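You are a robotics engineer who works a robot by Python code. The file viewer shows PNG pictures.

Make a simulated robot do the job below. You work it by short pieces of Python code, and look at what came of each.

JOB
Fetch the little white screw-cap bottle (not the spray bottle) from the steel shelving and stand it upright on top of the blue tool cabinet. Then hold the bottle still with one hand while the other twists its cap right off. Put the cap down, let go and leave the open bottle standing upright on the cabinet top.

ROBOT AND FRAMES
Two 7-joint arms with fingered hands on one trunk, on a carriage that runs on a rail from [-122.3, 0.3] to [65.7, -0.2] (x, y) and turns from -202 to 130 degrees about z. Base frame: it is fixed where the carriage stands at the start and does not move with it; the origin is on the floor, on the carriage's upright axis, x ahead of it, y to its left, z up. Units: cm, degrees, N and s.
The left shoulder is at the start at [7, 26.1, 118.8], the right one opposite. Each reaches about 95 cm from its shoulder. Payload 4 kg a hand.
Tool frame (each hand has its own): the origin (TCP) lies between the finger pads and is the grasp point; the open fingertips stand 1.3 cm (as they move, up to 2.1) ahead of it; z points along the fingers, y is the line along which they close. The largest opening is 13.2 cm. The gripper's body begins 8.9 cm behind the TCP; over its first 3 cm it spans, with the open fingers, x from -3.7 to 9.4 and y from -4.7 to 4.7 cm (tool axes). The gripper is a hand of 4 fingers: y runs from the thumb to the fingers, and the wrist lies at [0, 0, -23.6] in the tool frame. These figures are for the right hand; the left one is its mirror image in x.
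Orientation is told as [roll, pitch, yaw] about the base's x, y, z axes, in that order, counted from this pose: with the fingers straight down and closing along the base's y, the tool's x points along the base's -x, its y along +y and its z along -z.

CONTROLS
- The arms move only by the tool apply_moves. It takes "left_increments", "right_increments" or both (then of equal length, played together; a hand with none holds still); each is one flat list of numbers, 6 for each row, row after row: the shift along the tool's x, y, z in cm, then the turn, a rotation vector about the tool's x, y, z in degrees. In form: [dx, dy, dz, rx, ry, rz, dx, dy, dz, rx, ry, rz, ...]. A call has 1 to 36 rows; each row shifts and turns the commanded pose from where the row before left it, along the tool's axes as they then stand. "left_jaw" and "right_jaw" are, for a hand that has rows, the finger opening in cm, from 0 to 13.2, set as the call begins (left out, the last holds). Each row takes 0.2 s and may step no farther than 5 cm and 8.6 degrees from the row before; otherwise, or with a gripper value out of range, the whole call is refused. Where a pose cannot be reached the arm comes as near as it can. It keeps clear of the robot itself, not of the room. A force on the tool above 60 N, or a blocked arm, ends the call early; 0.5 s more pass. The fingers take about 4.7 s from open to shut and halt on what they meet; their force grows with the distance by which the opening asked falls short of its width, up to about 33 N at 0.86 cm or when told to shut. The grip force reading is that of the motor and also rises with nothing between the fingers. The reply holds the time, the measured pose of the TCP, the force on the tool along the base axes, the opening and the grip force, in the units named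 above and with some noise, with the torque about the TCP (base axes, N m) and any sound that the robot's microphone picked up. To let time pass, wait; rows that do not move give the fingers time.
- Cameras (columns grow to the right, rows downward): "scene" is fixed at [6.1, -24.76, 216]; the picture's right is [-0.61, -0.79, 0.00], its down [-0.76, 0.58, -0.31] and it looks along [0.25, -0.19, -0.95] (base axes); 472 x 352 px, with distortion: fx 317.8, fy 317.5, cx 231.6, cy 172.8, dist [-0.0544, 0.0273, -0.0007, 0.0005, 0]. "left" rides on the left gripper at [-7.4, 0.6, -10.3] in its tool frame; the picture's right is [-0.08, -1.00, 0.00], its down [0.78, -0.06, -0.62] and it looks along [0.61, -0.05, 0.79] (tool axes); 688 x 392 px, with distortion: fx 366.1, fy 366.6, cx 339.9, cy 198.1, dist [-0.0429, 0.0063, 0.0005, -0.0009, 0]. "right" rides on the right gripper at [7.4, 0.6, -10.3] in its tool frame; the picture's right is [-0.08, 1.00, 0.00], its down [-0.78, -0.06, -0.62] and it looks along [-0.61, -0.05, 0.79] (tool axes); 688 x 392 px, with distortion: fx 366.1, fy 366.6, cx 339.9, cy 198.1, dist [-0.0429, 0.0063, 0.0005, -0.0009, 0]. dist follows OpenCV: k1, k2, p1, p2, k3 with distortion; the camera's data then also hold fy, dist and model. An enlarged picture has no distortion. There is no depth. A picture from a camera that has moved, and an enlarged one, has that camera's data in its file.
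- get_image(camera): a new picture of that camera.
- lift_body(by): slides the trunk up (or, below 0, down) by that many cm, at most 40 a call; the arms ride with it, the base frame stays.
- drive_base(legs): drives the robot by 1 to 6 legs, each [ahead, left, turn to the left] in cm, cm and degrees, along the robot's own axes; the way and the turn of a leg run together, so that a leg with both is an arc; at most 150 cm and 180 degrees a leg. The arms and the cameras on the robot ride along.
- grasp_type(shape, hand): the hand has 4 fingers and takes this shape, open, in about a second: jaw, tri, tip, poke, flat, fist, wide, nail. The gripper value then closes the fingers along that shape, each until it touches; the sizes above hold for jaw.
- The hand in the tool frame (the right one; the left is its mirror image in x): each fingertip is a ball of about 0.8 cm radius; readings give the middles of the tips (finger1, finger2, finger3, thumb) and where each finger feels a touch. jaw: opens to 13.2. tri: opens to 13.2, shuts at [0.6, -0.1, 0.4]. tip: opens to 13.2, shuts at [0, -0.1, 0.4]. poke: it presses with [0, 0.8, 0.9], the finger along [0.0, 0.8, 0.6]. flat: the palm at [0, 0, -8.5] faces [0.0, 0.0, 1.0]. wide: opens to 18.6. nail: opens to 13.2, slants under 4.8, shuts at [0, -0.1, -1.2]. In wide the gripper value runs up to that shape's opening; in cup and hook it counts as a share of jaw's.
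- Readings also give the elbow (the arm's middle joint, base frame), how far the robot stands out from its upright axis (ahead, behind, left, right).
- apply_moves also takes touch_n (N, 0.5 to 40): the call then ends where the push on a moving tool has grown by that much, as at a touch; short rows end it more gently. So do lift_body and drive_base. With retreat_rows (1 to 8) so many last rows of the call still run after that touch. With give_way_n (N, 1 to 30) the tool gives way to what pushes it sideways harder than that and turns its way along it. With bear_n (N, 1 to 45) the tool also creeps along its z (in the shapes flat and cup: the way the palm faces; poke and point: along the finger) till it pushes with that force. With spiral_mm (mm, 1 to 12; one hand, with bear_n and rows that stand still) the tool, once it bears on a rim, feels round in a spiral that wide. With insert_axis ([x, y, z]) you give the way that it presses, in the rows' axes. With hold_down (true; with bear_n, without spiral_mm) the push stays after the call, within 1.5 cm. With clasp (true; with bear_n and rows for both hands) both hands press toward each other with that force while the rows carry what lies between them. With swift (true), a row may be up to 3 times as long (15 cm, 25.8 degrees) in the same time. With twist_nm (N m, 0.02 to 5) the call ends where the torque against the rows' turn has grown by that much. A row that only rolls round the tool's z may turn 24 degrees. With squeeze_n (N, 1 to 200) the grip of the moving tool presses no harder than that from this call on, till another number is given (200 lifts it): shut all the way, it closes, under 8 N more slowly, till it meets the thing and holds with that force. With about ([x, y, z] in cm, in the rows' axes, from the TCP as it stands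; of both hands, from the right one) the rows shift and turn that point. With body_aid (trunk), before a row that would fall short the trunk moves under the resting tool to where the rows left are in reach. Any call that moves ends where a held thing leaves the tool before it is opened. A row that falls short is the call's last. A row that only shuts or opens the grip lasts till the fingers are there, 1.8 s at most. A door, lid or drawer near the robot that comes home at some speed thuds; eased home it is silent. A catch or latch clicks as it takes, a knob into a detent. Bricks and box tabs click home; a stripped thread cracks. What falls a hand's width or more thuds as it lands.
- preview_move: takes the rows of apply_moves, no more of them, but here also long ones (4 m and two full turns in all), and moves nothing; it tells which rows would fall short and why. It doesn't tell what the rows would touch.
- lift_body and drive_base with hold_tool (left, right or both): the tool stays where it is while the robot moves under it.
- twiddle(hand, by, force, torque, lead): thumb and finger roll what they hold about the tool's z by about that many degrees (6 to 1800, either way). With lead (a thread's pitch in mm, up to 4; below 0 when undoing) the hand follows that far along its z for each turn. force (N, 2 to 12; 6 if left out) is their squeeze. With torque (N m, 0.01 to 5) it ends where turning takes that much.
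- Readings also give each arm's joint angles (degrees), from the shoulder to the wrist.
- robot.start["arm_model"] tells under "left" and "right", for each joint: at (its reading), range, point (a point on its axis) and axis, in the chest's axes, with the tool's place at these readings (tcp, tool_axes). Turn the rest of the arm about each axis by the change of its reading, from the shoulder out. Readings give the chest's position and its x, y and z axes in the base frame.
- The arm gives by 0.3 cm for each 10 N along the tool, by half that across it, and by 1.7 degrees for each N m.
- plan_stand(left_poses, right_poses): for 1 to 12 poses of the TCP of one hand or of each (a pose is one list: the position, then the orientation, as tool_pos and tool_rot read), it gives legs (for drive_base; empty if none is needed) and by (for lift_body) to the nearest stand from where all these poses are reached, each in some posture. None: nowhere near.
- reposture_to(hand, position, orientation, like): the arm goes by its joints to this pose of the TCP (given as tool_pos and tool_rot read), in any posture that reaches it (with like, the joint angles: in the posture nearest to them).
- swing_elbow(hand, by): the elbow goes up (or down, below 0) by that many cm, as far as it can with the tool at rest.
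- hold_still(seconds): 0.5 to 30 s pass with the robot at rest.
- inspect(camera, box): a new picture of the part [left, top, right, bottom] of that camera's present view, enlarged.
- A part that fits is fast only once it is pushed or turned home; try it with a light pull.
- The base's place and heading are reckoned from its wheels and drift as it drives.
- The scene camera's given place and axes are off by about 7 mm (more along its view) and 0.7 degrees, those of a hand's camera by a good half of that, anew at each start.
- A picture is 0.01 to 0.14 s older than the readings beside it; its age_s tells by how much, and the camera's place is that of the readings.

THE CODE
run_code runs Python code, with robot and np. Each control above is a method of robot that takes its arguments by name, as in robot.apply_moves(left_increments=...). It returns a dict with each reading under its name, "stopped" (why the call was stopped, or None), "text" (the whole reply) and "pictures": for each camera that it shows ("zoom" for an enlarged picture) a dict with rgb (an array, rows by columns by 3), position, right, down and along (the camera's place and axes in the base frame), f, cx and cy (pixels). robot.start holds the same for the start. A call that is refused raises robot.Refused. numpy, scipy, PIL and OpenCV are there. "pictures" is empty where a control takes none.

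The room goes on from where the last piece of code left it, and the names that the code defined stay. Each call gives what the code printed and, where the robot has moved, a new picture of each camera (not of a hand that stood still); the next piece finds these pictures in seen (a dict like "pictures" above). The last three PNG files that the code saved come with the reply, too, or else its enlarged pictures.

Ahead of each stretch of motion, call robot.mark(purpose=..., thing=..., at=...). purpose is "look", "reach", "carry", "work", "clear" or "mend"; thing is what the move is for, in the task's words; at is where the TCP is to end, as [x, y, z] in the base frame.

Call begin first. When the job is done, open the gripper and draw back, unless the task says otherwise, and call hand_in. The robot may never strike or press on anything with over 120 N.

Request:
begin()

```text
The code runs in /workdir/runs/start0.
t: 0.0
left_tool_pos: [48.14, -4.96, 125.92]
left_tool_rot: [0.1, -0.1, 0.0]
left_ft_force: [-0.4, -1.5, -0.5]
left_ft_torque: [0.0, -0.01, 0.01]
left_gripper_width: 13.18
left_gripper_force: 0.2
left_shape: jaw
left_fingertips: [[-2.32, 7.38, 0.48], [0.0, 7.44, 0.45], [2.23, 7.41, 0.53], [0.03, -7.61, 0.39]]
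left_joint angles: [116.4, 2.2, -78.2, 63.6, -70.4, 112.1, -21.9]
left_elbow: [40.09, 24.37, 135.71]
right_tool_pos: [43.14, -51.28, 128.49]
right_tool_rot: [0.0, 0.1, -0.1]
right_ft_force: [-0.3, -0.1, -0.1]
right_ft_torque: [-0.01, -0.01, 0.02]
right_gripper_width: 13.17
right_gripper_force: 0.1
right_shape: jaw
right_fingertips: [[2.31, 7.42, 0.48], [-0.01, 7.37, 0.52], [-2.25, 7.4, 0.43], [0.06, -7.46, 0.37]]
right_joint angles: [-0.2, 137.5, -1.3, 80.2, -42.7, 96.1, 82.4]
right_elbow: [10.38, -51.11, 146.22]
trunk travel left (down, up): [-66.6, 27.4]
robot x, y, heading: [-0.11, -0.19, 0.1]
stands out: [86.7, 143.3, 32.4, 61.9]
chest position: [-0.09, -0.02, 118.83]
chest axes: [[1.0, 0.0, 0.0], [0.0, 1.0, 0.0], [0.0, 0.0, 1.0]]
at 0 s; pictures: scene, right, left
```

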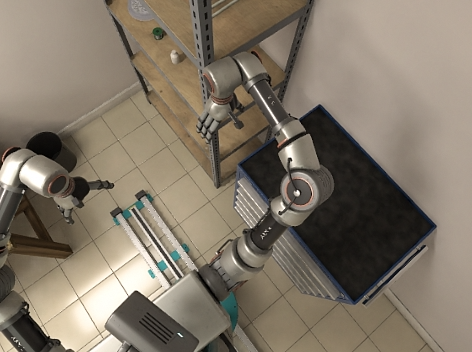

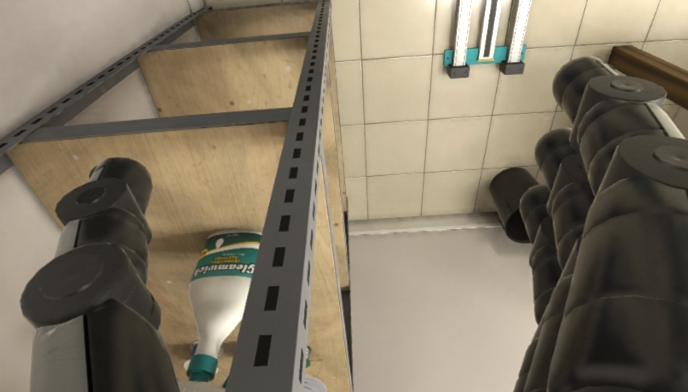

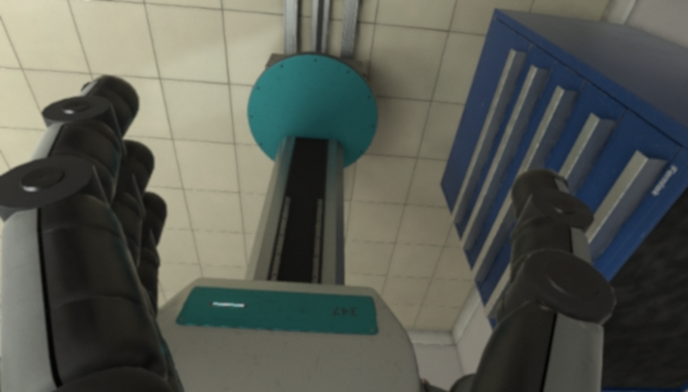

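```python
import pprint
s=robot.start
print(s.keys())
for k,v in s.items():
    if k not in('pictures','text'): print(k,v)
for c,p in s['pictures'].items():
    print(c,{k:v for k,v in p.items() if k!='rgb'})
from PIL import Image
r=robot.inspect(camera='scene',box=[110,0,260,112])
print(r['text'])
z1=r['pictures']['zoom']
print({k:v for k,v in z1.items() if k!='rgb'}, z1['rgb'].shape)
r=robot.inspect(camera='scene',box=[150,30,210,80])
z2=r['pictures']['zoom']
r=robot.inspect(camera='scene',box=[210,80,472,330])
z3=r['pictures']['zoom']
```

```text
dict_keys(['stopped', 'text', 't', 'left_tool_pos', 'left_tool_rot', 'left_ft_force', 'left_ft_torque', 'left_gripper_width', 'left_gripper_force', 'left_shape', 'left_fingertips', 'left_joint angles', 'left_elbow', 'right_tool_pos', 'right_tool_rot', 'right_ft_force', 'right_ft_torque', 'right_gripper_width', 'right_gripper_force', 'right_shape', 'right_fingertips', 'right_joint angles', 'right_elbow', 'trunk travel left (down, up)', 'robot x, y, heading', 'stands out', 'chest position', 'chest axes', 'pictures', 'arm_model'])
stopped None
t 0.0
left_tool_pos [48.14, -4.96, 125.92]
left_tool_rot [0.1, -0.1, 0.0]
left_ft_force [-0.4, -1.5, -0.5]
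left_ft_torque [0.0, -0.01, 0.01]
left_gripper_width 13.18
left_gripper_force 0.2
left_shape jaw
left_fingertips [[-2.32, 7.38, 0.48], [0.0, 7.44, 0.45], [2.23, 7.41, 0.53], [0.03, -7.61, 0.39]]
left_joint angles [116.4, 2.2, -78.2, 63.6, -70.4, 112.1, -21.9]
left_elbow [40.09, 24.37, 135.71]
right_tool_pos [43.14, -51.28, 128.49]
right_tool_rot [0.0, 0.1, -0.1]
right_ft_force [-0.3, -0.1, -0.1]
right_ft_torque [-0.01, -0.01, 0.02]
right_gripper_width 13.17
right_gripper_force 0.1
right_shape jaw
right_fingertips [[2.31, 7.42, 0.48], [-0.01, 7.37, 0.52], [-2.25, 7.4, 0.43], [0.06, -7.46, 0.37]]
right_joint angles [-0.2, 137.5, -1.3, 80.2, -42.7, 96.1, 82.4]
right_elbow [10.38, -51.11, 146.22]
trunk travel left (down, up) [-66.6, 27.4]
robot x, y, heading [-0.11, -0.19, 0.1]
stands out [86.7, 143.3, 32.4, 61.9]
chest position [-0.09, -0.02, 118.83]
chest axes [[1.0, 0.0, 0.0], [0.0, 1.0, 0.0], [0.0, 0.0, 1.0]]
arm_model {'left': {'at': [116.45, 2.2, -78.21, 63.64, -70.45, 112.12, -21.91], 'range': [[-66.0, 170.0], [-23.0, 147.0], [-147.0, 147.0], [2.0, 144.0], [-164.0, 164.0], [-115.0, 115.0], [-172.0, 172.0]], 'point': [[7.0, 18.79, 0.0], [7.0, 26.1, 0.0], [17.0, 26.53, 4.97], [40.16, 24.47, 17.21], [46.41, 16.85, 22.16], [48.17, -4.88, 30.62], [48.17, -4.88, 25.12]], 'axis': [[0.0, -1.0, 0.0], [-0.4453, 0.0, 0.8954], [-0.8947, -0.0384, -0.445], [0.443, -0.2041, -0.873], [-0.346, 0.8594, -0.3765], [0.9277, 0.3734, 0.0], [0.0, 0.0, 1.0]], 'slides': [False, False, False, False, False, False, False], 'tcp': [48.17, -4.88, 6.98], 'tool_axes': [[-1.0, -0.0004, 0.0], [-0.0004, 1.0, 0.0], [0.0, 0.0, -1.0]]}, 'right': {'at': [-0.23, 137.54, -1.31, 80.19, -42.71, 96.13, 82.41], 'range': [[-66.0, 170.0], [-23.0, 147.0], [-147.0, 147.0], [2.0, 144.0], [-164.0, 164.0], [-115.0, 115.0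], [-172.0, 172.0]], 'point': [[7.0, -18.8, 0.0], [7.0, -26.11, 0.0], [7.03, -33.65, 8.25], [10.24, -51.31, 27.43], [20.14, -54.78, 30.84], [43.14, -51.32, 33.24], [43.14, -51.31, 27.74]], 'axis': [[0.0, -1.0, 0.0], [-1.0, 0.0, 0.004], [0.0029, -0.6751, 0.7377], [0.0255, 0.7376, 0.6748], [0.9855, -0.1316, 0.1067], [0.1323, 0.9912, 0.0005], [-0.0001, 0.0005, -1.0]], 'slides': [False, False, False, False, False, False, False], 'tcp': [43.13, -51.31, 9.61], 'tool_axes': [[-1.0, 0.0003, 0.0001], [0.0003, 1.0, 0.0005], [-0.0001, 0.0005, -1.0]]}}
scene {'position': array([  6.1 , -24.76, 216.  ]), 'right': array([-0.6072, -0.7945,  0.    ]), 'down': array([-0.7554,  0.5773, -0.3101]), 'along': array([ 0.2464, -0.1883, -0.9507]), 'f': 317.8, 'cx': 231.6, 'cy': 172.8, 'fy': 317.5, 'dist': array([-0.0544,  0.0273, -0.0007,  0.0005,  0.    ]), 'model': 'radial', 'age_s': 0.092}
right {'position': array([ 35.61, -50.73, 138.89]), 'right': array([7.860e-02, 9.969e-01, 3.000e-04]), 'down': array([ 0.7849, -0.062 ,  0.6165]), 'along': array([ 0.6146, -0.0483, -0.7873]), 'f': 366.1, 'cx': 339.9, 'cy': 198.1, 'fy': 366.6, 'dist': array([-0.0429,  0.0063,  0.0005, -0.0009,  0.    ]), 'model': 'radial', 'age_s': 0.015}
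left {'position': array([ 55.59,  -4.31, 135.99]), 'right': array([ 7.84e-02, -9.97e-01,  6.00e-04]), 'down': array([-0.7857, -0.0615,  0.6156]), 'along': array([-0.6136, -0.0487, -0.7881]), 'f': 366.1, 'cx': 339.9, 'cy': 198.1, 'fy': 366.6, 'dist': array([-0.0429,  0.0063,  0.0005, -0.0009,  0.    ]), 'model': 'radial', 'age_s': 0.032}
3.05 times; it has an f, cx and cy of its own
{'position': array([  6.1 , -24.76, 216.  ]), 'right': array([-0.6072, -0.7945,  0.    ]), 'down': array([-0.7554,  0.5773, -0.3101]), 'along': array([ 0.2464, -0.1883, -0.9507]), 'f': 967.8, 'cx': 381.0, 'cy': 536.3, 'age_s': 0.092} (351, 472, 3)
at 0 s; pictures: 002_zoom.png, 003_zoom.png, 004_zoom.png
```

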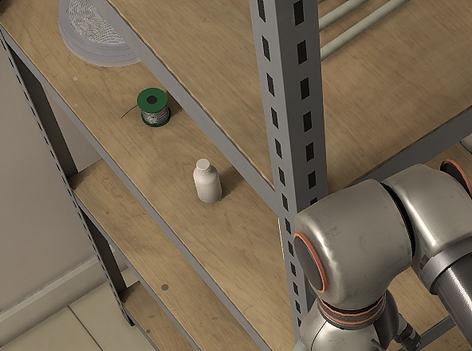

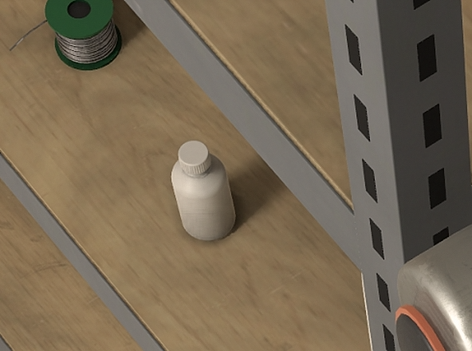

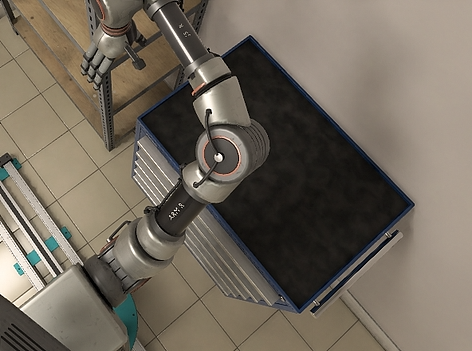

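```python
import cv2, os
from scipy.spatial.transform import Rotation as Rot
def ray(p,u,v):
    f=p['f'];fy=p.get('fy',f)
    if 'dist' in p and p['dist'] is not None:
        K=np.array([[f,0,p['cx']],[0,fy,p['cy']],[0,0,1.]])
        x,y=cv2.undistortPoints(np.array([[[u,v]]],float),K,np.array(p['dist'],float))[0,0]
    else:
        x=(u-p['cx'])/f;y=(v-p['cy'])/fy
    d=np.array(p['along'])+x*np.array(p['right'])+y*np.array(p['down'])
    return np.array(p['position'],float),d/np.linalg.norm(d)
def proj(p,X):
    X=np.array(X,float)-np.array(p['position'])
    c=np.array([X@p['right'],X@p['down'],X@p['along']])
    f=p['f'];fy=p.get('fy',f)
    K=np.array([[f,0,p['cx']],[0,fy,p['cy']],[0,0,1.]])
    d=np.array(p['dist'],float) if p.get('dist') is not None else np.zeros(5)
    return cv2.projectPoints(c[None],np.zeros(3),np.zeros(3),K,d)[0][0,0]
def onz(p,u,v,z):
    o,d=ray(p,u,v);return o+d*(z-o[2])/d[2]
def tri(*rs):
    A=np.zeros((3,3));b=np.zeros(3)
    for o,d in rs:
        M=np.eye(3)-np.outer(d,d);A+=M;b+=M@o
    X=np.linalg.solve(A,b)
    return X,[float(np.linalg.norm((np.eye(3)-np.outer(d,d))@(X-o))) for o,d in rs]
np.set_printoptions(precision=2,suppress=True)
def save(p,name,sc=2):
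    im=Image.fromarray(p['rgb'] if isinstance(p,dict) else p);im=im.resize((int(im.width*sc),int(im.height*sc)),Image.LANCZOS);im.save(name)
S0=s['pictures']
save(S0['scene'],'a.png',3);save(S0['right'],'b.png',2);save(S0['left'],'c.png',2)
```

```text
at 0 s; pictures: a.png, b.png, c.png
```

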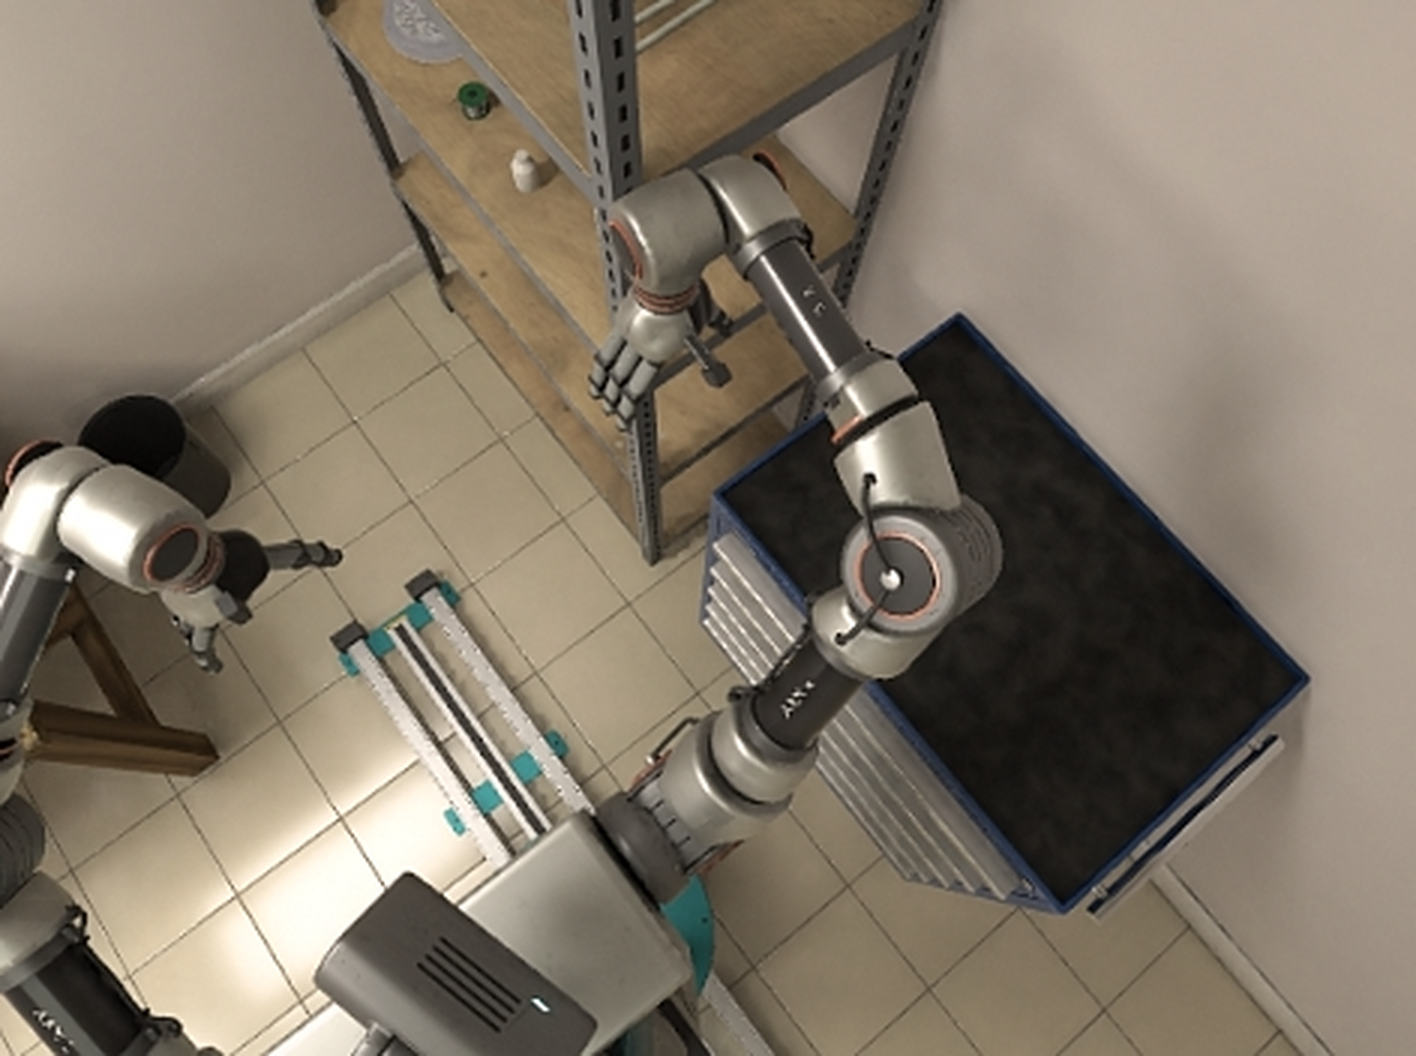

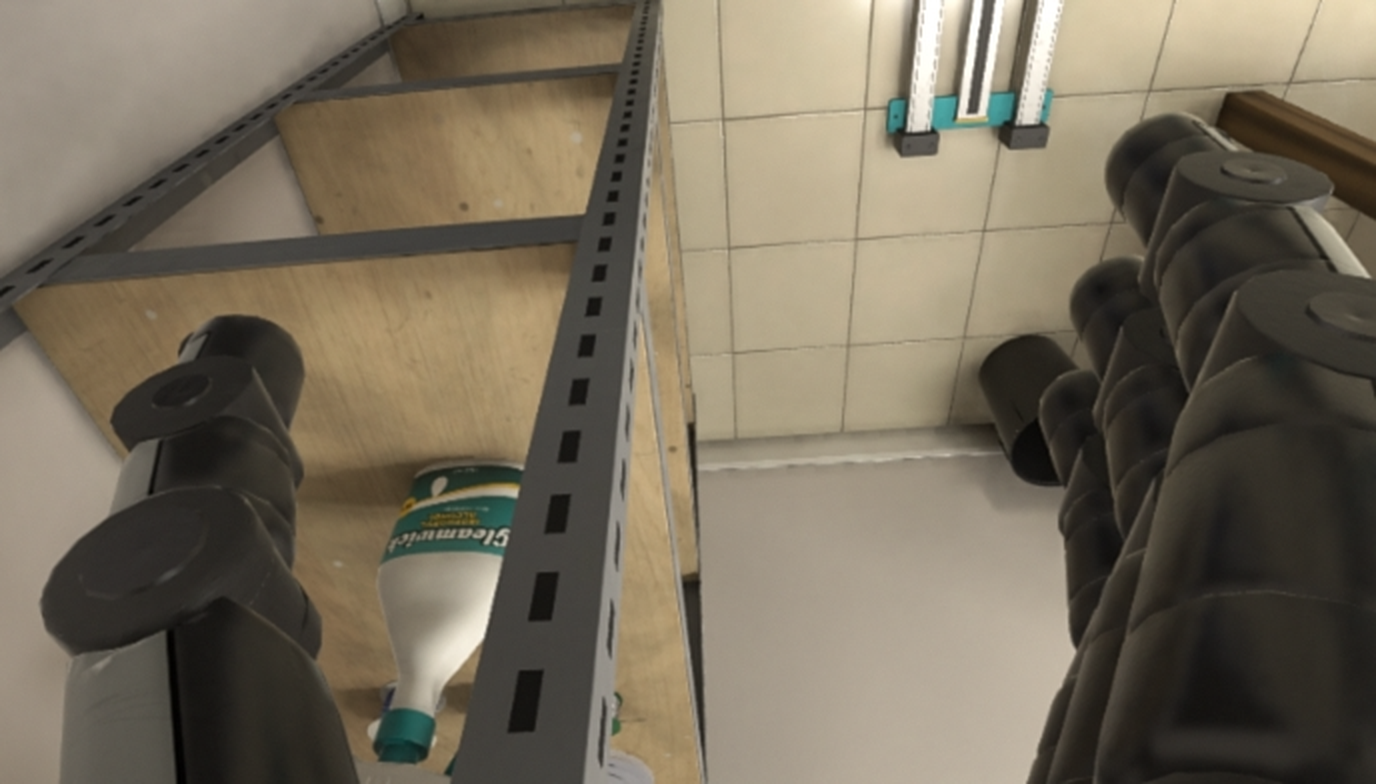

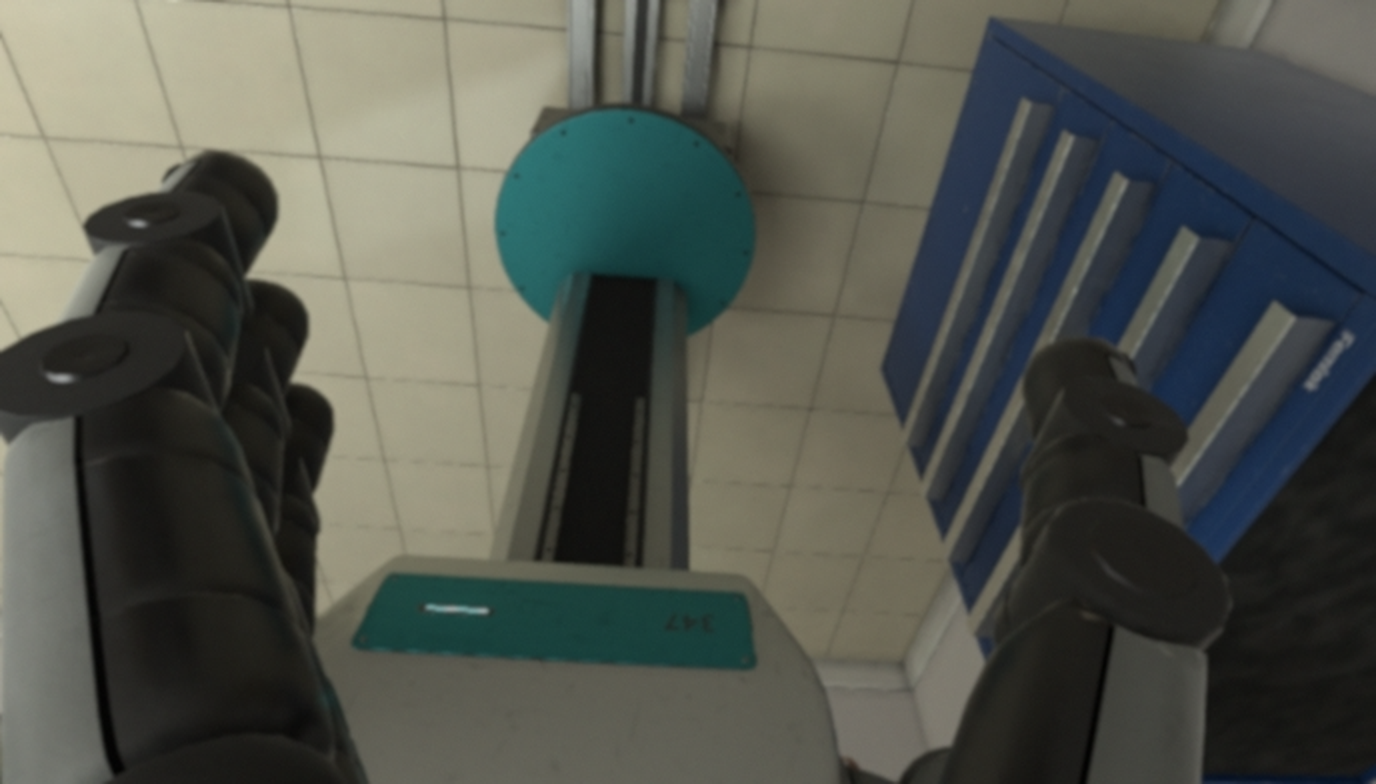

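```python
sc=S0['scene'];R0=S0['right'];L0=S0['left']
def q(u,v,k): return ((u+.5)/k-.5,(v+.5)/k-.5)
for n,uv in dict(post=(652,563),farpost=(448,310),cabFL=(702,622),cabFR=(907,880),wall1=(1160,875),wall2=(1330,1050),wallA=(190,410),wallB=(420,270),stool=(215,765)).items():
    print(n,onz(sc,*q(*uv,3),0))
for n,uv in dict(cabFL=(992,20),cabFR=(883,372)).items():
    print('L',n,onz(L0,*q(*uv,2),0))
for z in (75,80,85,90,95,100):
    print(z,[onz(sc,*q(*uv,3),z)[:2] for uv in [(714,493),(960,314),(1309,678),(1063,911)]])
for n,uv in dict(post=(650,-5),rearpost=(418,17),far=(692,422)).items():
    print('R',n,onz(R0,*q(*uv,2),0))
print(tri(ray(sc,*q(702,622,3)),ray(L0,*q(992,20,2))))
print(tri(ray(sc,*q(907,880,3)),ray(L0,*q(883,372,2))))
for z in (70,80,85,90,95,100): print(z,onz(z2,209,220,z))
```

```text
post [ 59.76 -52.82   0.  ]
farpost [146.21 -51.24   0.  ]
cabFL [ 41.44 -53.56   0.  ]
cabFR [-29.93 -54.08   0.  ]
wall1 [-62.91 -97.99   0.  ]
wall2 [-108.88 -101.36   -0.  ]
wallA [162.25  15.93   0.  ]
wallB [160.89 -51.83   0.  ]
stool [81.35 52.76  0.  ]
L cabFL [ 35.08 -59.4    0.  ]
L cabFR [-39.45 -58.75   0.  ]
75 [array([ 44.38, -57.61]), array([  44.56, -110.12]), array([ -33.23, -110.58]), array([-33.9, -58.4])]
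80 [array([ 43.02, -56.44]), array([  43.2, -107.1]), array([ -31.84, -107.54]), array([-32.48, -57.21])]
85 [array([ 41.66, -55.28]), array([  41.83, -104.07]), array([ -30.44, -104.49]), array([-31.06, -56.02])]
90 [array([ 40.3 , -54.11]), array([  40.47, -101.04]), array([ -29.05, -101.45]), array([-29.64, -54.82])]
95 [array([ 38.95, -52.95]), array([ 39.1 , -98.01]), array([-27.65, -98.41]), array([-28.23, -53.63])]
100 [array([ 37.59, -51.78]), array([ 37.74, -94.99]), array([-26.26, -95.36]), array([-26.81, -52.44])]
R post [ 57.18 -57.54   0.  ]
R rearpost [ 57.16 -97.98   0.  ]
R far [152.18 -56.99   0.  ]
(array([ 38.13, -50.89,  20.73]), [0.12590260014343826, 0.1259026001434224])
(array([-26.96, -51.63,  17.84]), [0.02933353983553879, 0.029333539835538325])
70 [113.89 -68.54  70.  ]
80 [106.5  -65.54  80.  ]
85 [102.81 -64.04  85.  ]
90 [ 99.12 -62.54  90.  ]
95 [ 95.43 -61.05  95.  ]
100 [ 91.74 -59.55 100.  ]
at 0 s; pictures: none, as the robot has not moved
```

```python
def onx(p,u,v,x):
    o,d=ray(p,u,v);return o+d*(x-o[0])/d[0]
def ony(p,u,v,y):
    o,d=ray(p,u,v);return o+d*(y-o[1])/d[1]
def vline(p1,uv1,p2,uv2):
    o1,d1=ray(p1,*uv1);o2,d2=ray(p2,*uv2)
    t=np.linalg.solve(np.c_[d1[:2],-d2[:2]],(o2-o1)[:2]);return o1+t[0]*d1,o2+t[1]*d2
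print(vline(sc,q(600,0,3),R0,q(578,784,2)))
print(vline(sc,q(651,560,3),R0,q(640,200,2)))
for x in (57,59):
  for uv in [(575,243),(40,290),(580,216),(615,77),(300,103),(632,8)]:
    print(x,uv,onx(R0,*q(*uv,2),x))
zr=robot.inspect(camera='right',box=[150,220,380,392])['pictures']['zoom']
zl=robot.inspect(camera='left',box=[430,150,688,392])['pictures']['zoom']
zs=robot.inspect(camera='scene',box=[100,0,330,200])['pictures']['zoom']
save(zr,'a.png',2);save(zl,'b.png',2);save(zs,'c.png',3)
```

```text
(array([ 58.95, -55.8 , 159.26]), array([ 58.95, -55.8 , 128.44]))
(array([ 70.58, -58.32, -40.06]), array([ 70.58, -58.32,  55.33]))
57 (575, 243) [ 57.   -59.46  94.14]
57 (40, 290) [ 57.   -97.8   94.66]
57 (580, 216) [ 57.   -59.6   89.82]
57 (615, 77) [ 57.   -59.75  52.54]
57 (300, 103) [ 57.   -97.2   51.04]
57 (632, 8) [ 57.   -59.99  11.58]
59 (575, 243) [ 59.   -60.28  89.95]
59 (40, 290) [  59.   -102.2    90.52]
59 (580, 216) [ 59.   -60.43  85.23]
59 (615, 77) [ 59.   -60.59  44.47]
59 (300, 103) [  59.   -101.54   42.83]
59 (632, 8) [ 59.   -60.85  -0.32]
at 0 s; pictures: a.png, b.png, c.png
```

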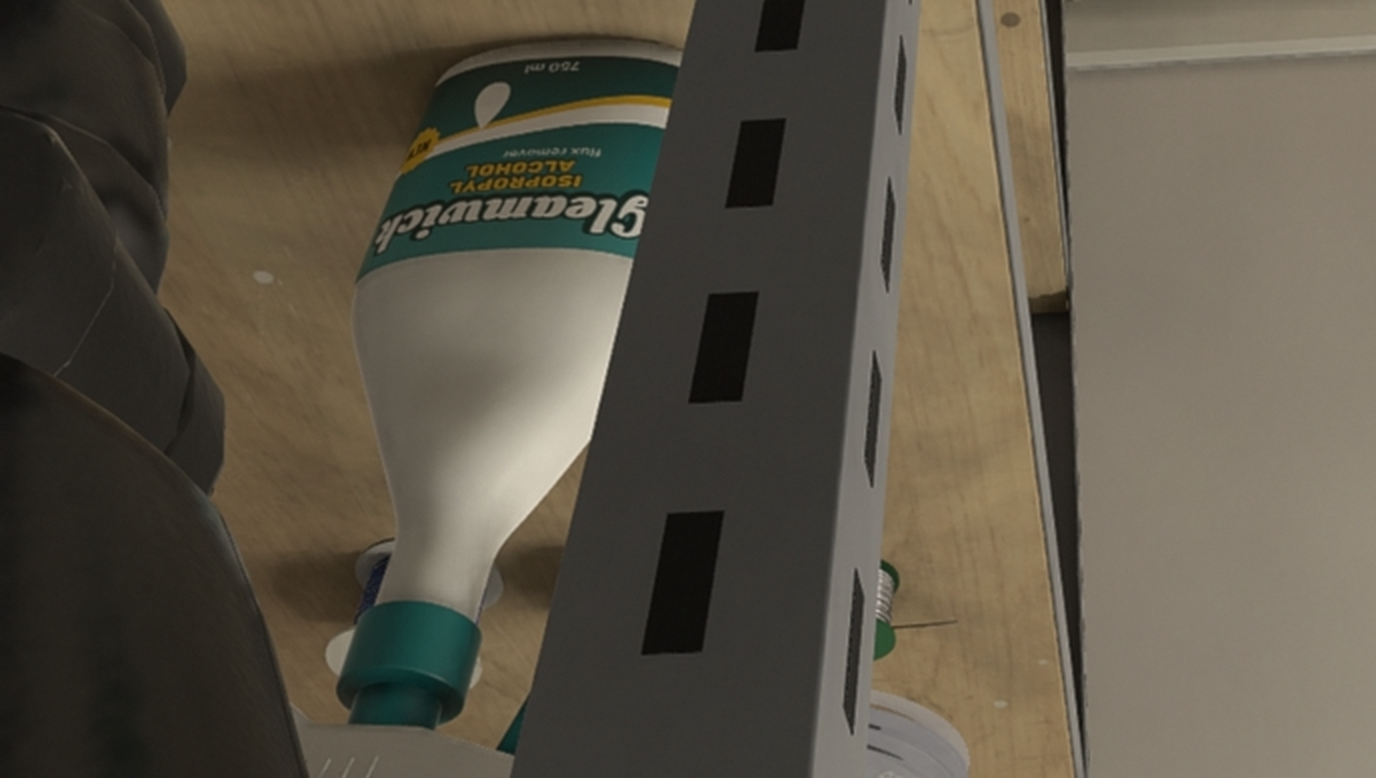

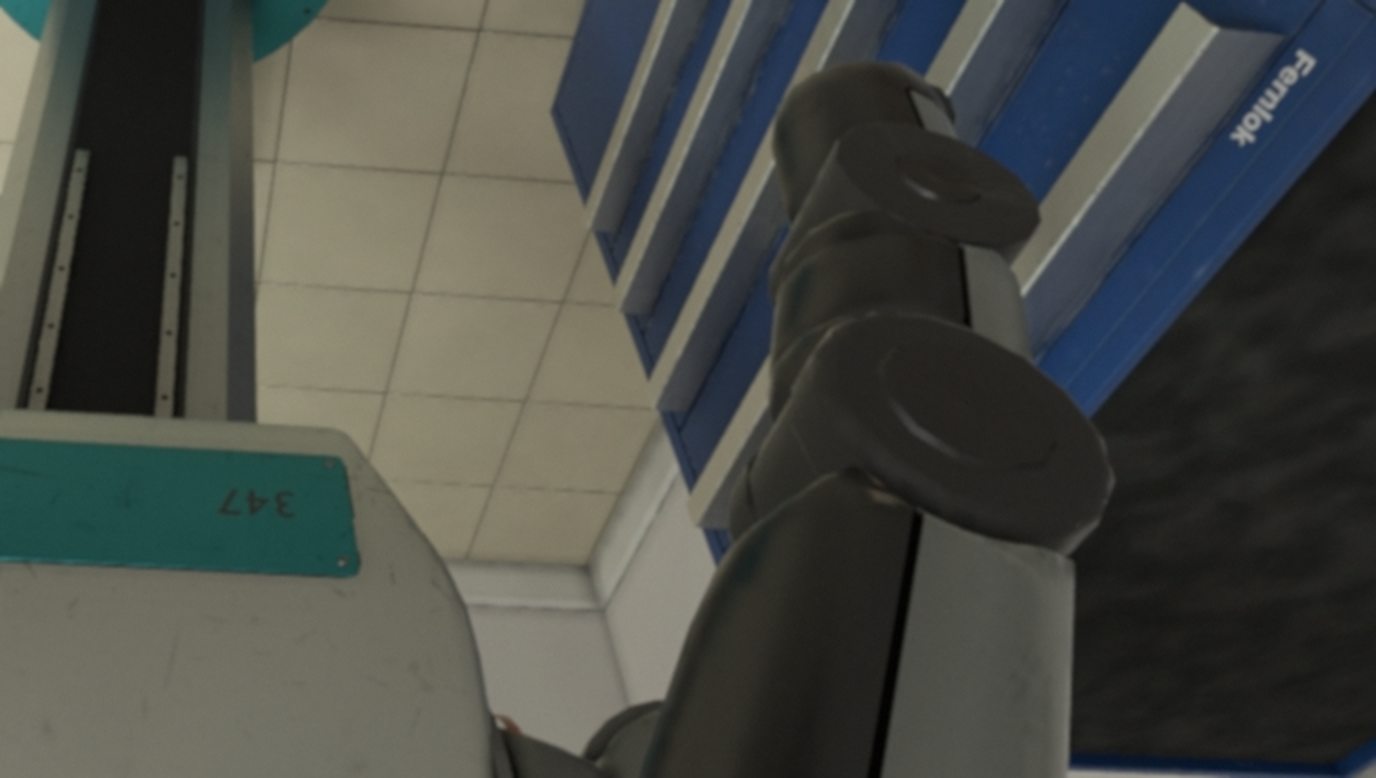

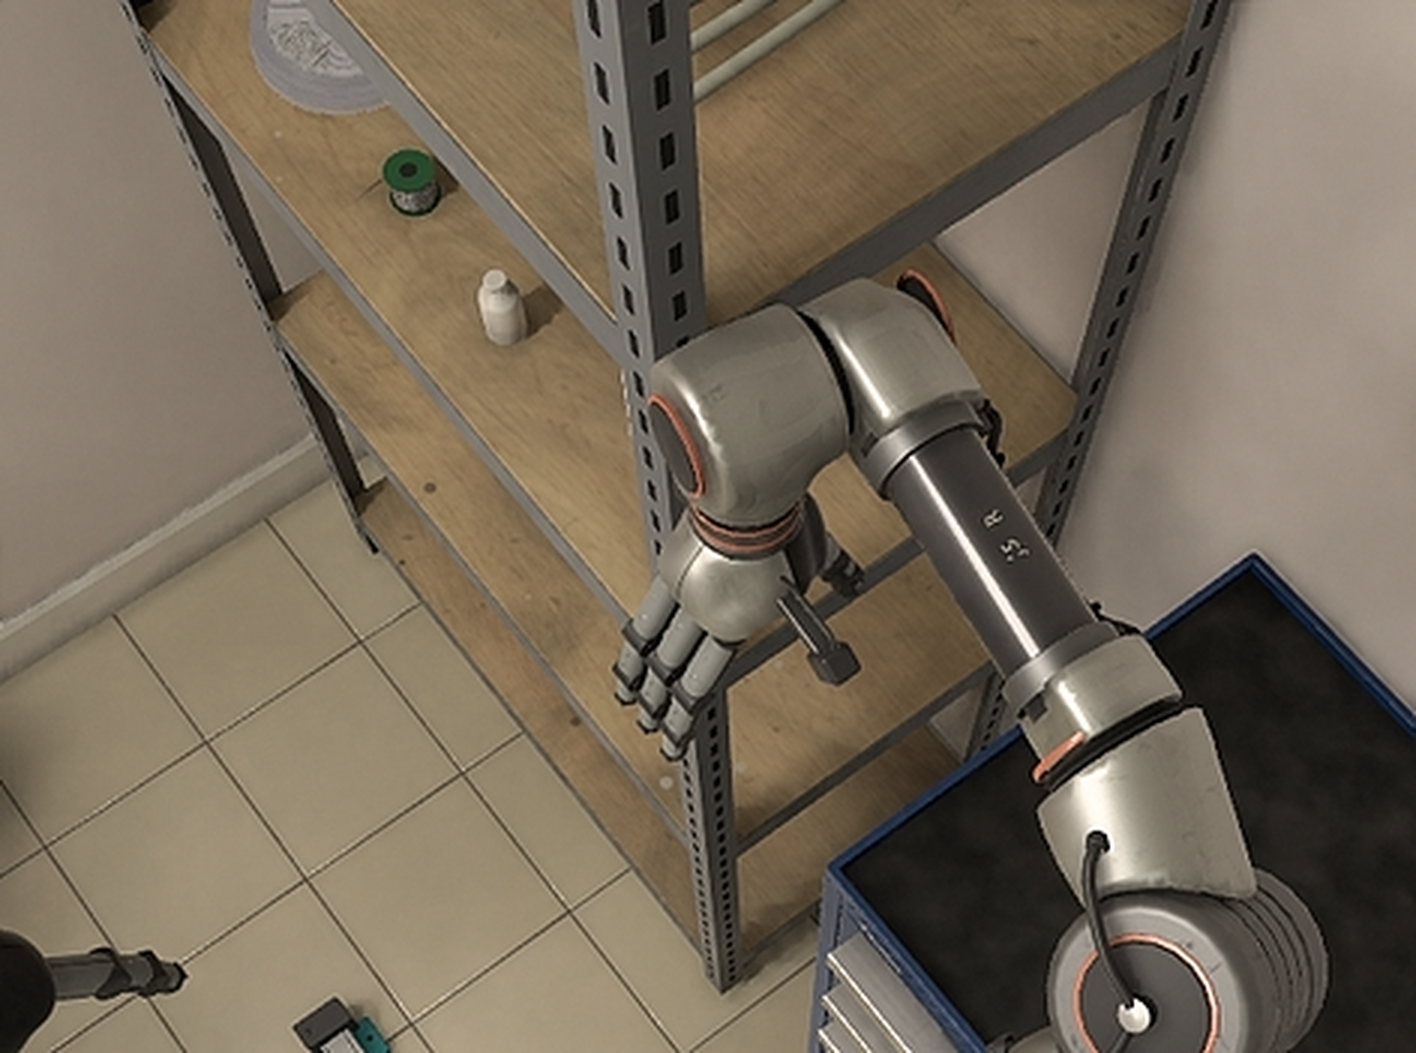

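```python
for n,a,b in [('spot',(278,134),(1000,704)),('wire',(353,201),(957,622)),('knot',(430,488),(1011,20))]:
    print(n,tri(ray(zs,*q(*a,3)),ray(zr,*q(*b,2))))
print('spot low',tri(ray(zs,*q(666,783,3)),ray(R0,*q(576,138,2))))
print('spot low2',tri(ray(zs,*q(741,777,3)),ray(R0,*q(500,203,2))))
for y in (-52,-54,-56):
    print(y,[ony(zs,*q(*uv,3),y) for uv in [(165,62),(620,620),(335,0),(612,322),(612,355),(280,325),(680,860),(724,992),(375,553)]])
for y in (-51,-53):
    print('cab',[ony(zl,*q(*uv,2),y) for uv in [(1376,88),(1095,412)]],[ony(sc,*q(*uv,3),y) for uv in [(722,495),(1063,903)]])
```

```text
spot (array([127.14, -58.07,  94.32]), [1.4446914331577887, 1.4446914331578036])
wire (array([115.1 , -59.13,  95.86]), [1.506046681467878, 1.5060466814678877])
knot (array([122.19, -57.75,  41.96]), [1.2525235791836677, 1.252523579183655])
spot low (array([ 50.8 , -52.4 ,  95.71]), [5.707257824937836, 5.707257824937833])
spot low2 (array([ -3.  , -20.89, 237.51]), [1.733372787039705, 1.7333727870397106])
-52 [array([137.32, -52.  ,  96.97]), array([ 65.4 , -52.  ,  96.89]), array([ 86.09, -52.  , 141.59]), array([ 58.3 , -52.  , 141.24]), array([ 58.95, -52.  , 137.71]), array([139.94, -52.  ,  57.11]), array([ 63.19, -52.  ,  44.48]), array([ 57.84, -52.  ,   4.33]), array([146.89, -52.  ,  -3.11])]
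-54 [array([146.95, -54.  ,  88.24]), array([ 69.75, -54.  ,  88.15]), array([ 91.96, -54.  , 136.12]), array([ 62.13, -54.  , 135.75]), array([ 62.84, -54.  , 131.96]), array([149.77, -54.  ,  45.45]), array([ 67.38, -54.  ,  31.88]), array([ 61.64, -54.  , -11.21]), array([157.23, -54.  , -19.2 ])]
-56 [array([156.59, -56.  ,  79.5 ]), array([ 74.1, -56. ,  79.4]), array([ 97.83, -56.  , 130.66]), array([ 65.97, -56.  , 130.26]), array([ 66.72, -56.  , 126.21]), array([159.6 , -56.  ,  33.78]), array([ 71.57, -56.  ,  19.29]), array([ 65.44, -56.  , -26.76]), array([167.57, -56.  , -35.28])]
cab [array([ 33.91, -51.  ,  99.38]), array([ 13.77, -51.  ,  99.14])] [array([ 35.16, -51.  , 106.02]), array([-23.86, -51.  , 108.35])]
cab [array([ 32.98, -53.  ,  97.82]), array([ 11.98, -53.  ,  97.56])] [array([ 37.37, -53.  ,  97.63]), array([-26.14, -53.  , 100.14])]
at 0 s; pictures: none, as the robot has not moved
```

```python
b=onz(z2,210,218,94.5);print(b)
o,d=ray(z2,193,153);t=((b-o)[:2]@d[:2])/(d[:2]@d[:2]);top=o+t*d;print(top)
dep=(b-o)@z2['along'];print('diam',54/z2['f']*dep,'cap',30/z2['f']*((top-o)@z2['along']))
D0=np.diag([-1.,1,-1])
def Rm(rpy): return Rot.from_euler('xyz',rpy,degrees=True).as_matrix()@D0
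def rpy(R): return Rot.from_matrix(R@D0).as_euler('xyz',degrees=True)
def Rz(a): return Rot.from_euler('z',a,degrees=True).as_matrix()
def side(az,tilt): return Rm([0,-(90-tilt),az])   # left hand, camera up
last=dict(s)
def upd(r):
    last.update({k:v for k,v in r.items() if k not in('pictures',)});return r
def pose(h): return np.array(last[h+'_tool_pos'],float),Rm(last[h+'_tool_rot'])
def path(p0,Ra,pts,Rb,step=3.5,ang=6.5,n=None,ease=True):
    # Bezier through control points pts (last = goal), eased
    C=np.array([p0]+[np.array(x,float) for x in pts])
    T=np.linspace(0,1,400);P=np.repeat(C[None],400,0)
    while P.shape[1]>1: P=P[:,:-1]*(1-T)[:,None,None]+P[:,1:]*T[:,None,None]
    P=P[:,0];L=np.r_[0,np.cumsum(np.linalg.norm(np.diff(P,axis=0),axis=1))]
    rv=Rot.from_matrix(Ra.T@Rb).as_rotvec();A=np.degrees(np.linalg.norm(rv))
    if n is None: n=max(1,int(np.ceil(max(L[-1]/step,A/ang)*(1.25 if ease else 1))))
    u=np.linspace(0,1,n+1)[1:]
    if ease and n>3:
        a=.2;v=1/(1-a);u=np.where(u<a,v*u*u/(2*a),np.where(u>1-a,1-v*(1-u)**2/(2*a),v*(u-a/2)))
    out=[]
    for x in u:
        p=np.array([np.interp(x*L[-1],L,P[:,i]) for i in range(3)]) if L[-1]>1e-6 else C[0]
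        out.append((p,Ra@Rot.from_rotvec(rv*x).as_matrix()))
    return out
def rows(p,R,ps):
    o=[]
    for p1,R1 in ps:
        o+=list(R.T@(p1-p))+list(Rot.from_matrix(R.T@R1).as_rotvec(degrees=True));p,R=p1,R1
    return [float(x) for x in o]
def mk(h,pts,Rb=None,**k):
    p,R=pose(h);return rows(p,R,path(p,R,pts,R if Rb is None else Rb,**k))
def show(r,hs=('left','right')):
    upd(r);print('t',r.get('t'),'stopped',r['stopped'])
    for h in hs:
        print(h,{k[len(h)+1:]:v for k,v in r.items() if k.startswith(h+'_')})
    print({k:v for k,v in r.items() if not k.startswith(('left_','right_')) and k not in('text','pictures','t','stopped','chest axes','stands out')})
# ready pose in the robot's own frame for a stand at x=30, heading -60
pre=np.array([92.,-41,102]);loc=Rz(60)@(pre-[30,0,0]);print(loc)
inc=mk('left',[loc],side(-20,12))
print(len(inc)//6);print(robot.preview_move(left_increments=inc)['text'])
print(robot.plan_stand(left_poses=[[96,-62,98.5]+list(rpy(side(-80,12))),[18,-66,102]+list(rpy(side(-125,12)))],right_poses=[[18,-66,107,0,0,-60]])['text'])
```

```text
[ 95.89 -61.34  94.5 ]
[ 95.89 -61.33 100.92]
diam 3.6018764526371605 cap 1.9165371210003816
[ 66.51  33.19 102.  ]
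18
every row is in reach
left fingertips at the last pose, as now bent (base frame): [[69.9, 39.9, 103.9], [69.5, 40.0, 101.7], [69.0, 40.2, 99.4], [64.2, 26.0, 101.7]]
legs: [[30.26, -0.08, 0.0], [0.0, 0.0, -60.0]]
by: -10.0
at 0 s; pictures: scene
```

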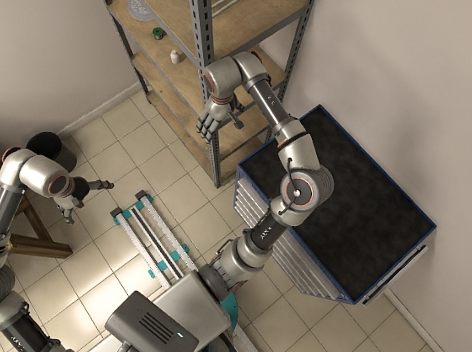

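```python
z4=robot.inspect(camera='scene',box=[160,45,190,68])['pictures']['zoom']
def circ(p,c,r,im,k,col=(255,0,0)):
    pts=np.array([(proj(p,[c[0]+r*np.cos(a),c[1]+r*np.sin(a),c[2]])+.5)*k-.5 for a in np.linspace(0,2*np.pi,60)])
    cv2.polylines(im,[np.round(pts*16).astype(np.int32)],True,col,1,cv2.LINE_AA,4)
def big(p,k): return cv2.resize(p['rgb'],None,fx=k,fy=k,interpolation=cv2.INTER_CUBIC)
im=big(z4,2)
for h,r in [(0,1.8),(4.3,1.8),(5.4,.96),(6.42,.96)]: circ(z4,b+[0,0,h],r,im,2)
Image.fromarray(np.hstack([big(z4,2)[:,150:800],im[:,150:800]])).save('a.png')
```

```text
at 0 s; pictures: a.png
```

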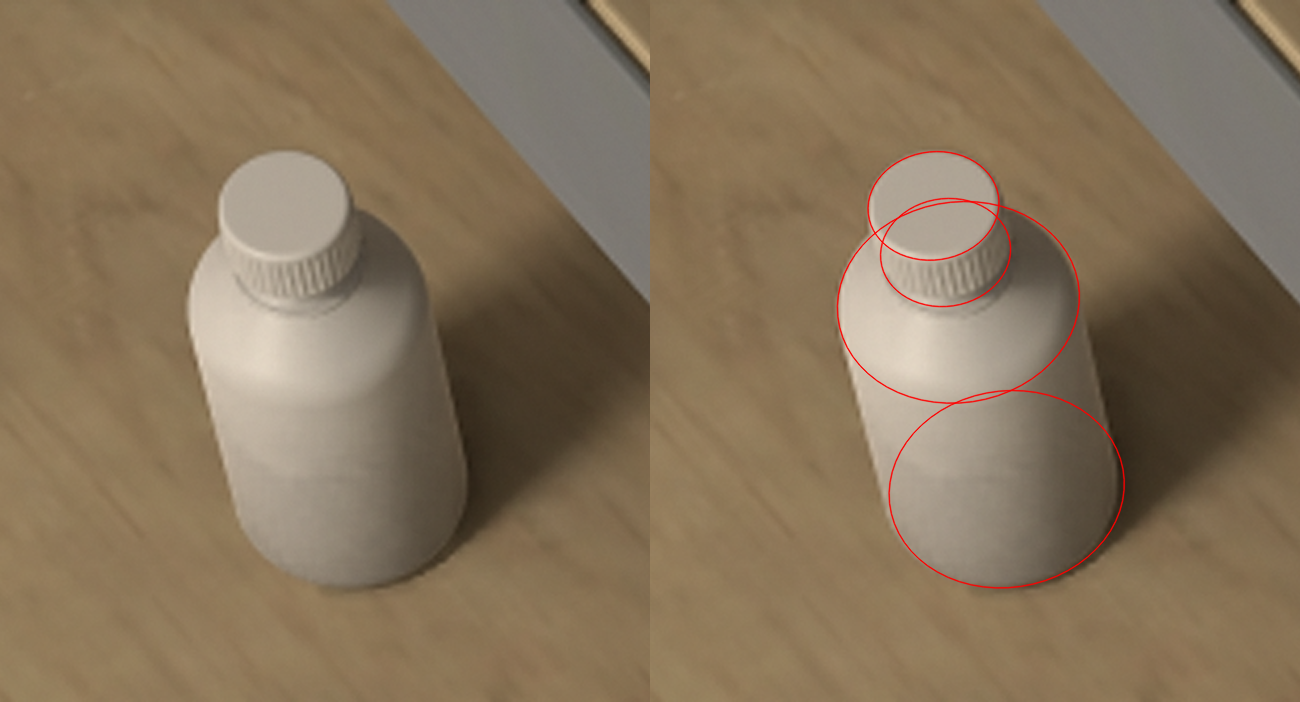

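```python
robot.mark(purpose='reach',thing='little white screw-cap bottle',at=[96,-62,98])
r=robot.grasp_type(shape='tip',hand='left');show(r,['left'])
loc=Rz(60)@(np.array([92.,-40,103])-[30,0,0])
r=robot.apply_moves(left_increments=mk('left',[loc],side(-20,13)),left_jaw=7.5);show(r)
```

```text
t 0.9 stopped None
left {'tool_pos': [48.14, -4.96, 125.92], 'tool_rot': [0.1, -0.1, 0.0], 'ft_force': [0.3, -0.2, -0.2], 'ft_torque': [0.02, -0.02, 0.0], 'gripper_width': 13.19, 'gripper_force': 0.0, 'shape': 'tip', 'fingertips': [[-2.31, 9.89, -0.9], [0.0, 7.44, 0.45], [2.3, 9.89, -0.88], [-0.03, -7.63, 0.34]], 'joint angles': [116.4, 2.2, -78.2, 63.6, -70.4, 112.1, -21.9], 'elbow': [40.09, 24.37, 135.71]}
{'trunk travel left (down, up)': [-66.6, 27.4], 'robot x, y, heading': [-0.11, -0.19, 0.1], 'chest position': [-0.09, -0.02, 118.83]}
t 5.2 stopped None
left {'tool_pos': [65.54, 33.57, 102.79], 'tool_rot': [-1.3, -76.9, -18.8], 'ft_force': [-0.3, 0.1, 0.6], 'ft_torque': [0.01, 0.0, -0.03], 'gripper_width': 7.46, 'gripper_force': 0.0, 'shape': 'tip', 'fingertips': [[-2.3, 9.69, -0.76], [0.08, 4.48, 0.51], [2.26, 9.66, -0.71], [0.1, -4.67, 0.22]], 'joint angles': [79.1, 76.8, -85.8, 115.3, -159.4, 20.0, -22.5], 'elbow': [18.5, 61.72, 117.01]}
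right {'tool_pos': [43.15, -51.26, 128.49], 'tool_rot': [0.0, 0.1, -0.1], 'ft_force': [0.2, 0.6, 0.0], 'ft_torque': [0.0, -0.01, -0.01], 'gripper_width': 13.17, 'gripper_force': 0.1, 'shape': 'jaw', 'fingertips': [[2.31, 7.42, 0.48], [-0.01, 7.37, 0.52], [-2.25, 7.4, 0.43], [0.06, -7.46, 0.37]], 'joint angles': [-0.2, 137.5, -1.3, 80.3, -42.7, 96.1, 82.4], 'elbow': [10.38, -51.11, 146.22]}
{"left joints allow a turn about the tool's z of": [150.0, -320.0], 'trunk travel left (down, up)': [-66.6, 27.4], 'robot x, y, heading': [-0.11, -0.19, 0.1], 'chest position': [-0.09, -0.01, 118.88]}
at 5 s; pictures: scene, left
```

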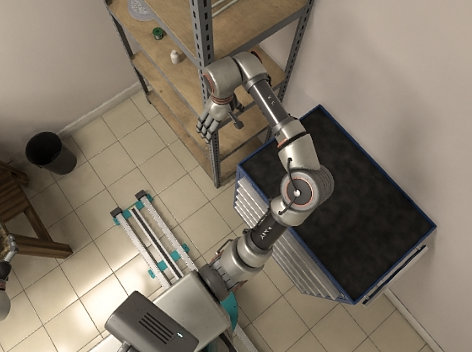

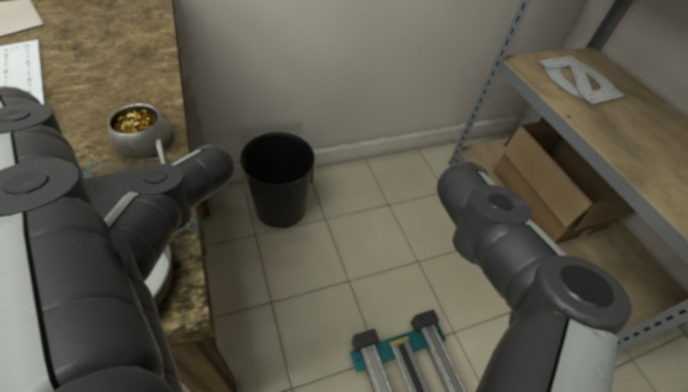

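```python
L1=seen['left']
for z in (75,80,85,90): print(z,'corner',onz(L1,212,322,z),'edge',onz(L1,173,0,z),'bowl',onz(L1,140,140,z),'plate',onz(L1,170,265,z))
print('leg',vline(L1,(235,390),sc,q(215,765,3)))
for z in (52,): print(onz(L1,505,58,z),onz(L1,688,238,z))
AM=s['arm_model']
def fk(h,qq,chest=None,axes=None):
    m=AM[h];pts=np.array(m['point'],float);ax=np.array(m['axis'],float);t=np.array(m['tcp'],float);R=np.array(m['tool_axes'],float).T
    for i in range(7):
        Q=Rot.from_rotvec(ax[i]/np.linalg.norm(ax[i])*np.radians(qq[i]-m['at'][i])).as_matrix();c=pts[i].copy()
        pts[i+1:]=(pts[i+1:]-c)@Q.T+c;ax[i+1:]=ax[i+1:]@Q.T;t=Q@(t-c)+c;R=Q@R
    C=np.array(last['chest position'] if chest is None else chest);A=np.array(last['chest axes'] if axes is None else axes).T
    return pts@A.T+C,ax@A.T,A@t+C,A@R
print(fk('left',last['left_joint angles']))
```

```text
75 corner [73.63 42.24 75.  ] edge [148.07  41.83  75.  ] bowl [102.94  48.67  75.  ] plate [81.36 45.79 75.  ]
80 corner [71.52 41.57 80.  ] edge [135.95  41.21  80.  ] bowl [96.89 47.14 80.  ] plate [78.21 44.64 80.  ]
85 corner [69.41 40.9  85.  ] edge [123.83  40.6   85.  ] bowl [90.84 45.6  85.  ] plate [75.06 43.49 85.  ]
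90 corner [67.3  40.23 90.  ] edge [111.72  39.98  90.  ] bowl [84.79 44.07 90.  ] plate [71.92 42.34 90.  ]
leg (array([72.56, 43.7 , 50.13]), array([72.56, 43.7 , 25.26]))
[144.49 -57.06  52.  ] [ 70.75 -54.97  52.  ]
(array([[  6.91,  18.78, 118.88],
       [  6.91,  26.09, 118.88],
       [  9.41,  36.97, 118.39],
       [ 18.29,  61.66, 116.92],
       [ 28.46,  57.53, 115.77],
       [ 43.83,  41.67, 108.09],
       [ 48.86,  39.82, 106.85]]), array([[ 0.  , -1.  ,  0.  ],
       [ 0.19,  0.  ,  0.98],
       [-0.22, -0.97,  0.04],
       [-0.12, -0.02, -0.99],
       [-0.78,  0.62,  0.08],
       [ 0.33,  0.29,  0.9 ],
       [-0.91,  0.34,  0.23]]), array([ 65.45,  33.73, 102.76]), array([[-0.21,  0.34,  0.91],
       [ 0.07,  0.94, -0.34],
       [-0.97, -0.  , -0.23]]))
at 5 s; pictures: none, as the robot has not moved
```

```python
robot.mark(purpose='reach',thing='little white screw-cap bottle',at=[92,-40,103])
r=robot.drive_base(legs=[[30,0,-60]]);show(r);print(r['text'][:600])
```

```text
t 8.3 stopped None
left {'tool_pos': [86.7, -39.84, 102.74], 'tool_rot': [-1.1, -77.0, -78.8], 'ft_force': [0.5, 0.2, -0.1], 'ft_torque': [0.01, -0.01, -0.05], 'gripper_width': 7.46, 'gripper_force': 0.1, 'shape': 'tip', 'fingertips': [[-2.28, 10.19, -1.22], [0.08, 4.48, 0.51], [2.35, 10.21, -1.13], [0.1, -4.67, 0.22]], 'joint angles': [79.1, 76.7, -85.8, 115.3, -159.3, 20.1, -22.5], 'elbow': [87.24, 15.13, 116.7]}
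right {'tool_pos': [2.0, -63.23, 128.37], 'tool_rot': [0.1, 0.0, -59.8], 'ft_force': [0.4, -0.3, -0.6], 'ft_torque': [0.02, -0.03, -0.01], 'gripper_width': 13.17, 'gripper_force': 0.0, 'shape': 'jaw', 'fingertips': [[2.31, 7.42, 0.48], [-0.01, 7.37, 0.52], [-2.25, 7.4, 0.43], [0.06, -7.46, 0.37]], 'joint angles': [-0.2, 137.5, -1.3, 80.3, -42.7, 96.1, 82.4], 'elbow': [-14.45, -34.97, 146.42]}
{'trunk travel left (down, up)': [-66.6, 27.4], 'robot x, y, heading': [24.76, 0.06, -59.8], 'chest position': [24.73, -0.11, 118.87], 'cut short': 'leg 1'}
t: 8.3
left_tool_pos: [86.7, -39.84, 102.74]
left_tool_rot: [-1.1, -77.0, -78.8]
left_ft_force: [0.5, 0.2, -0.1]
left_ft_torque: [0.01, -0.01, -0.05]
left_gripper_width: 7.46
left_gripper_force: 0.1
left_shape: tip
left_fingertips: [[-2.28, 10.19, -1.22], [0.08, 4.48, 0.51], [2.35, 10.21, -1.13], [0.1, -4.67, 0.22]]
left_joint angles: [79.1, 76.7, -85.8, 115.3, -159.3, 20.1, -22.5]
left_elbow: [87.24, 15.13, 116.7]
right_tool_pos: [2.0, -63.23, 128.37]
right_tool_rot: [0.1, 0.0, -59.8]
right_ft_force: [0.4, -0.3, -0.6]
right_ft_torque: [0.02, -0.03, -0.01]
right_gripper_width: 13.17
right_grip
at 8 s; pictures: scene, right, left
```

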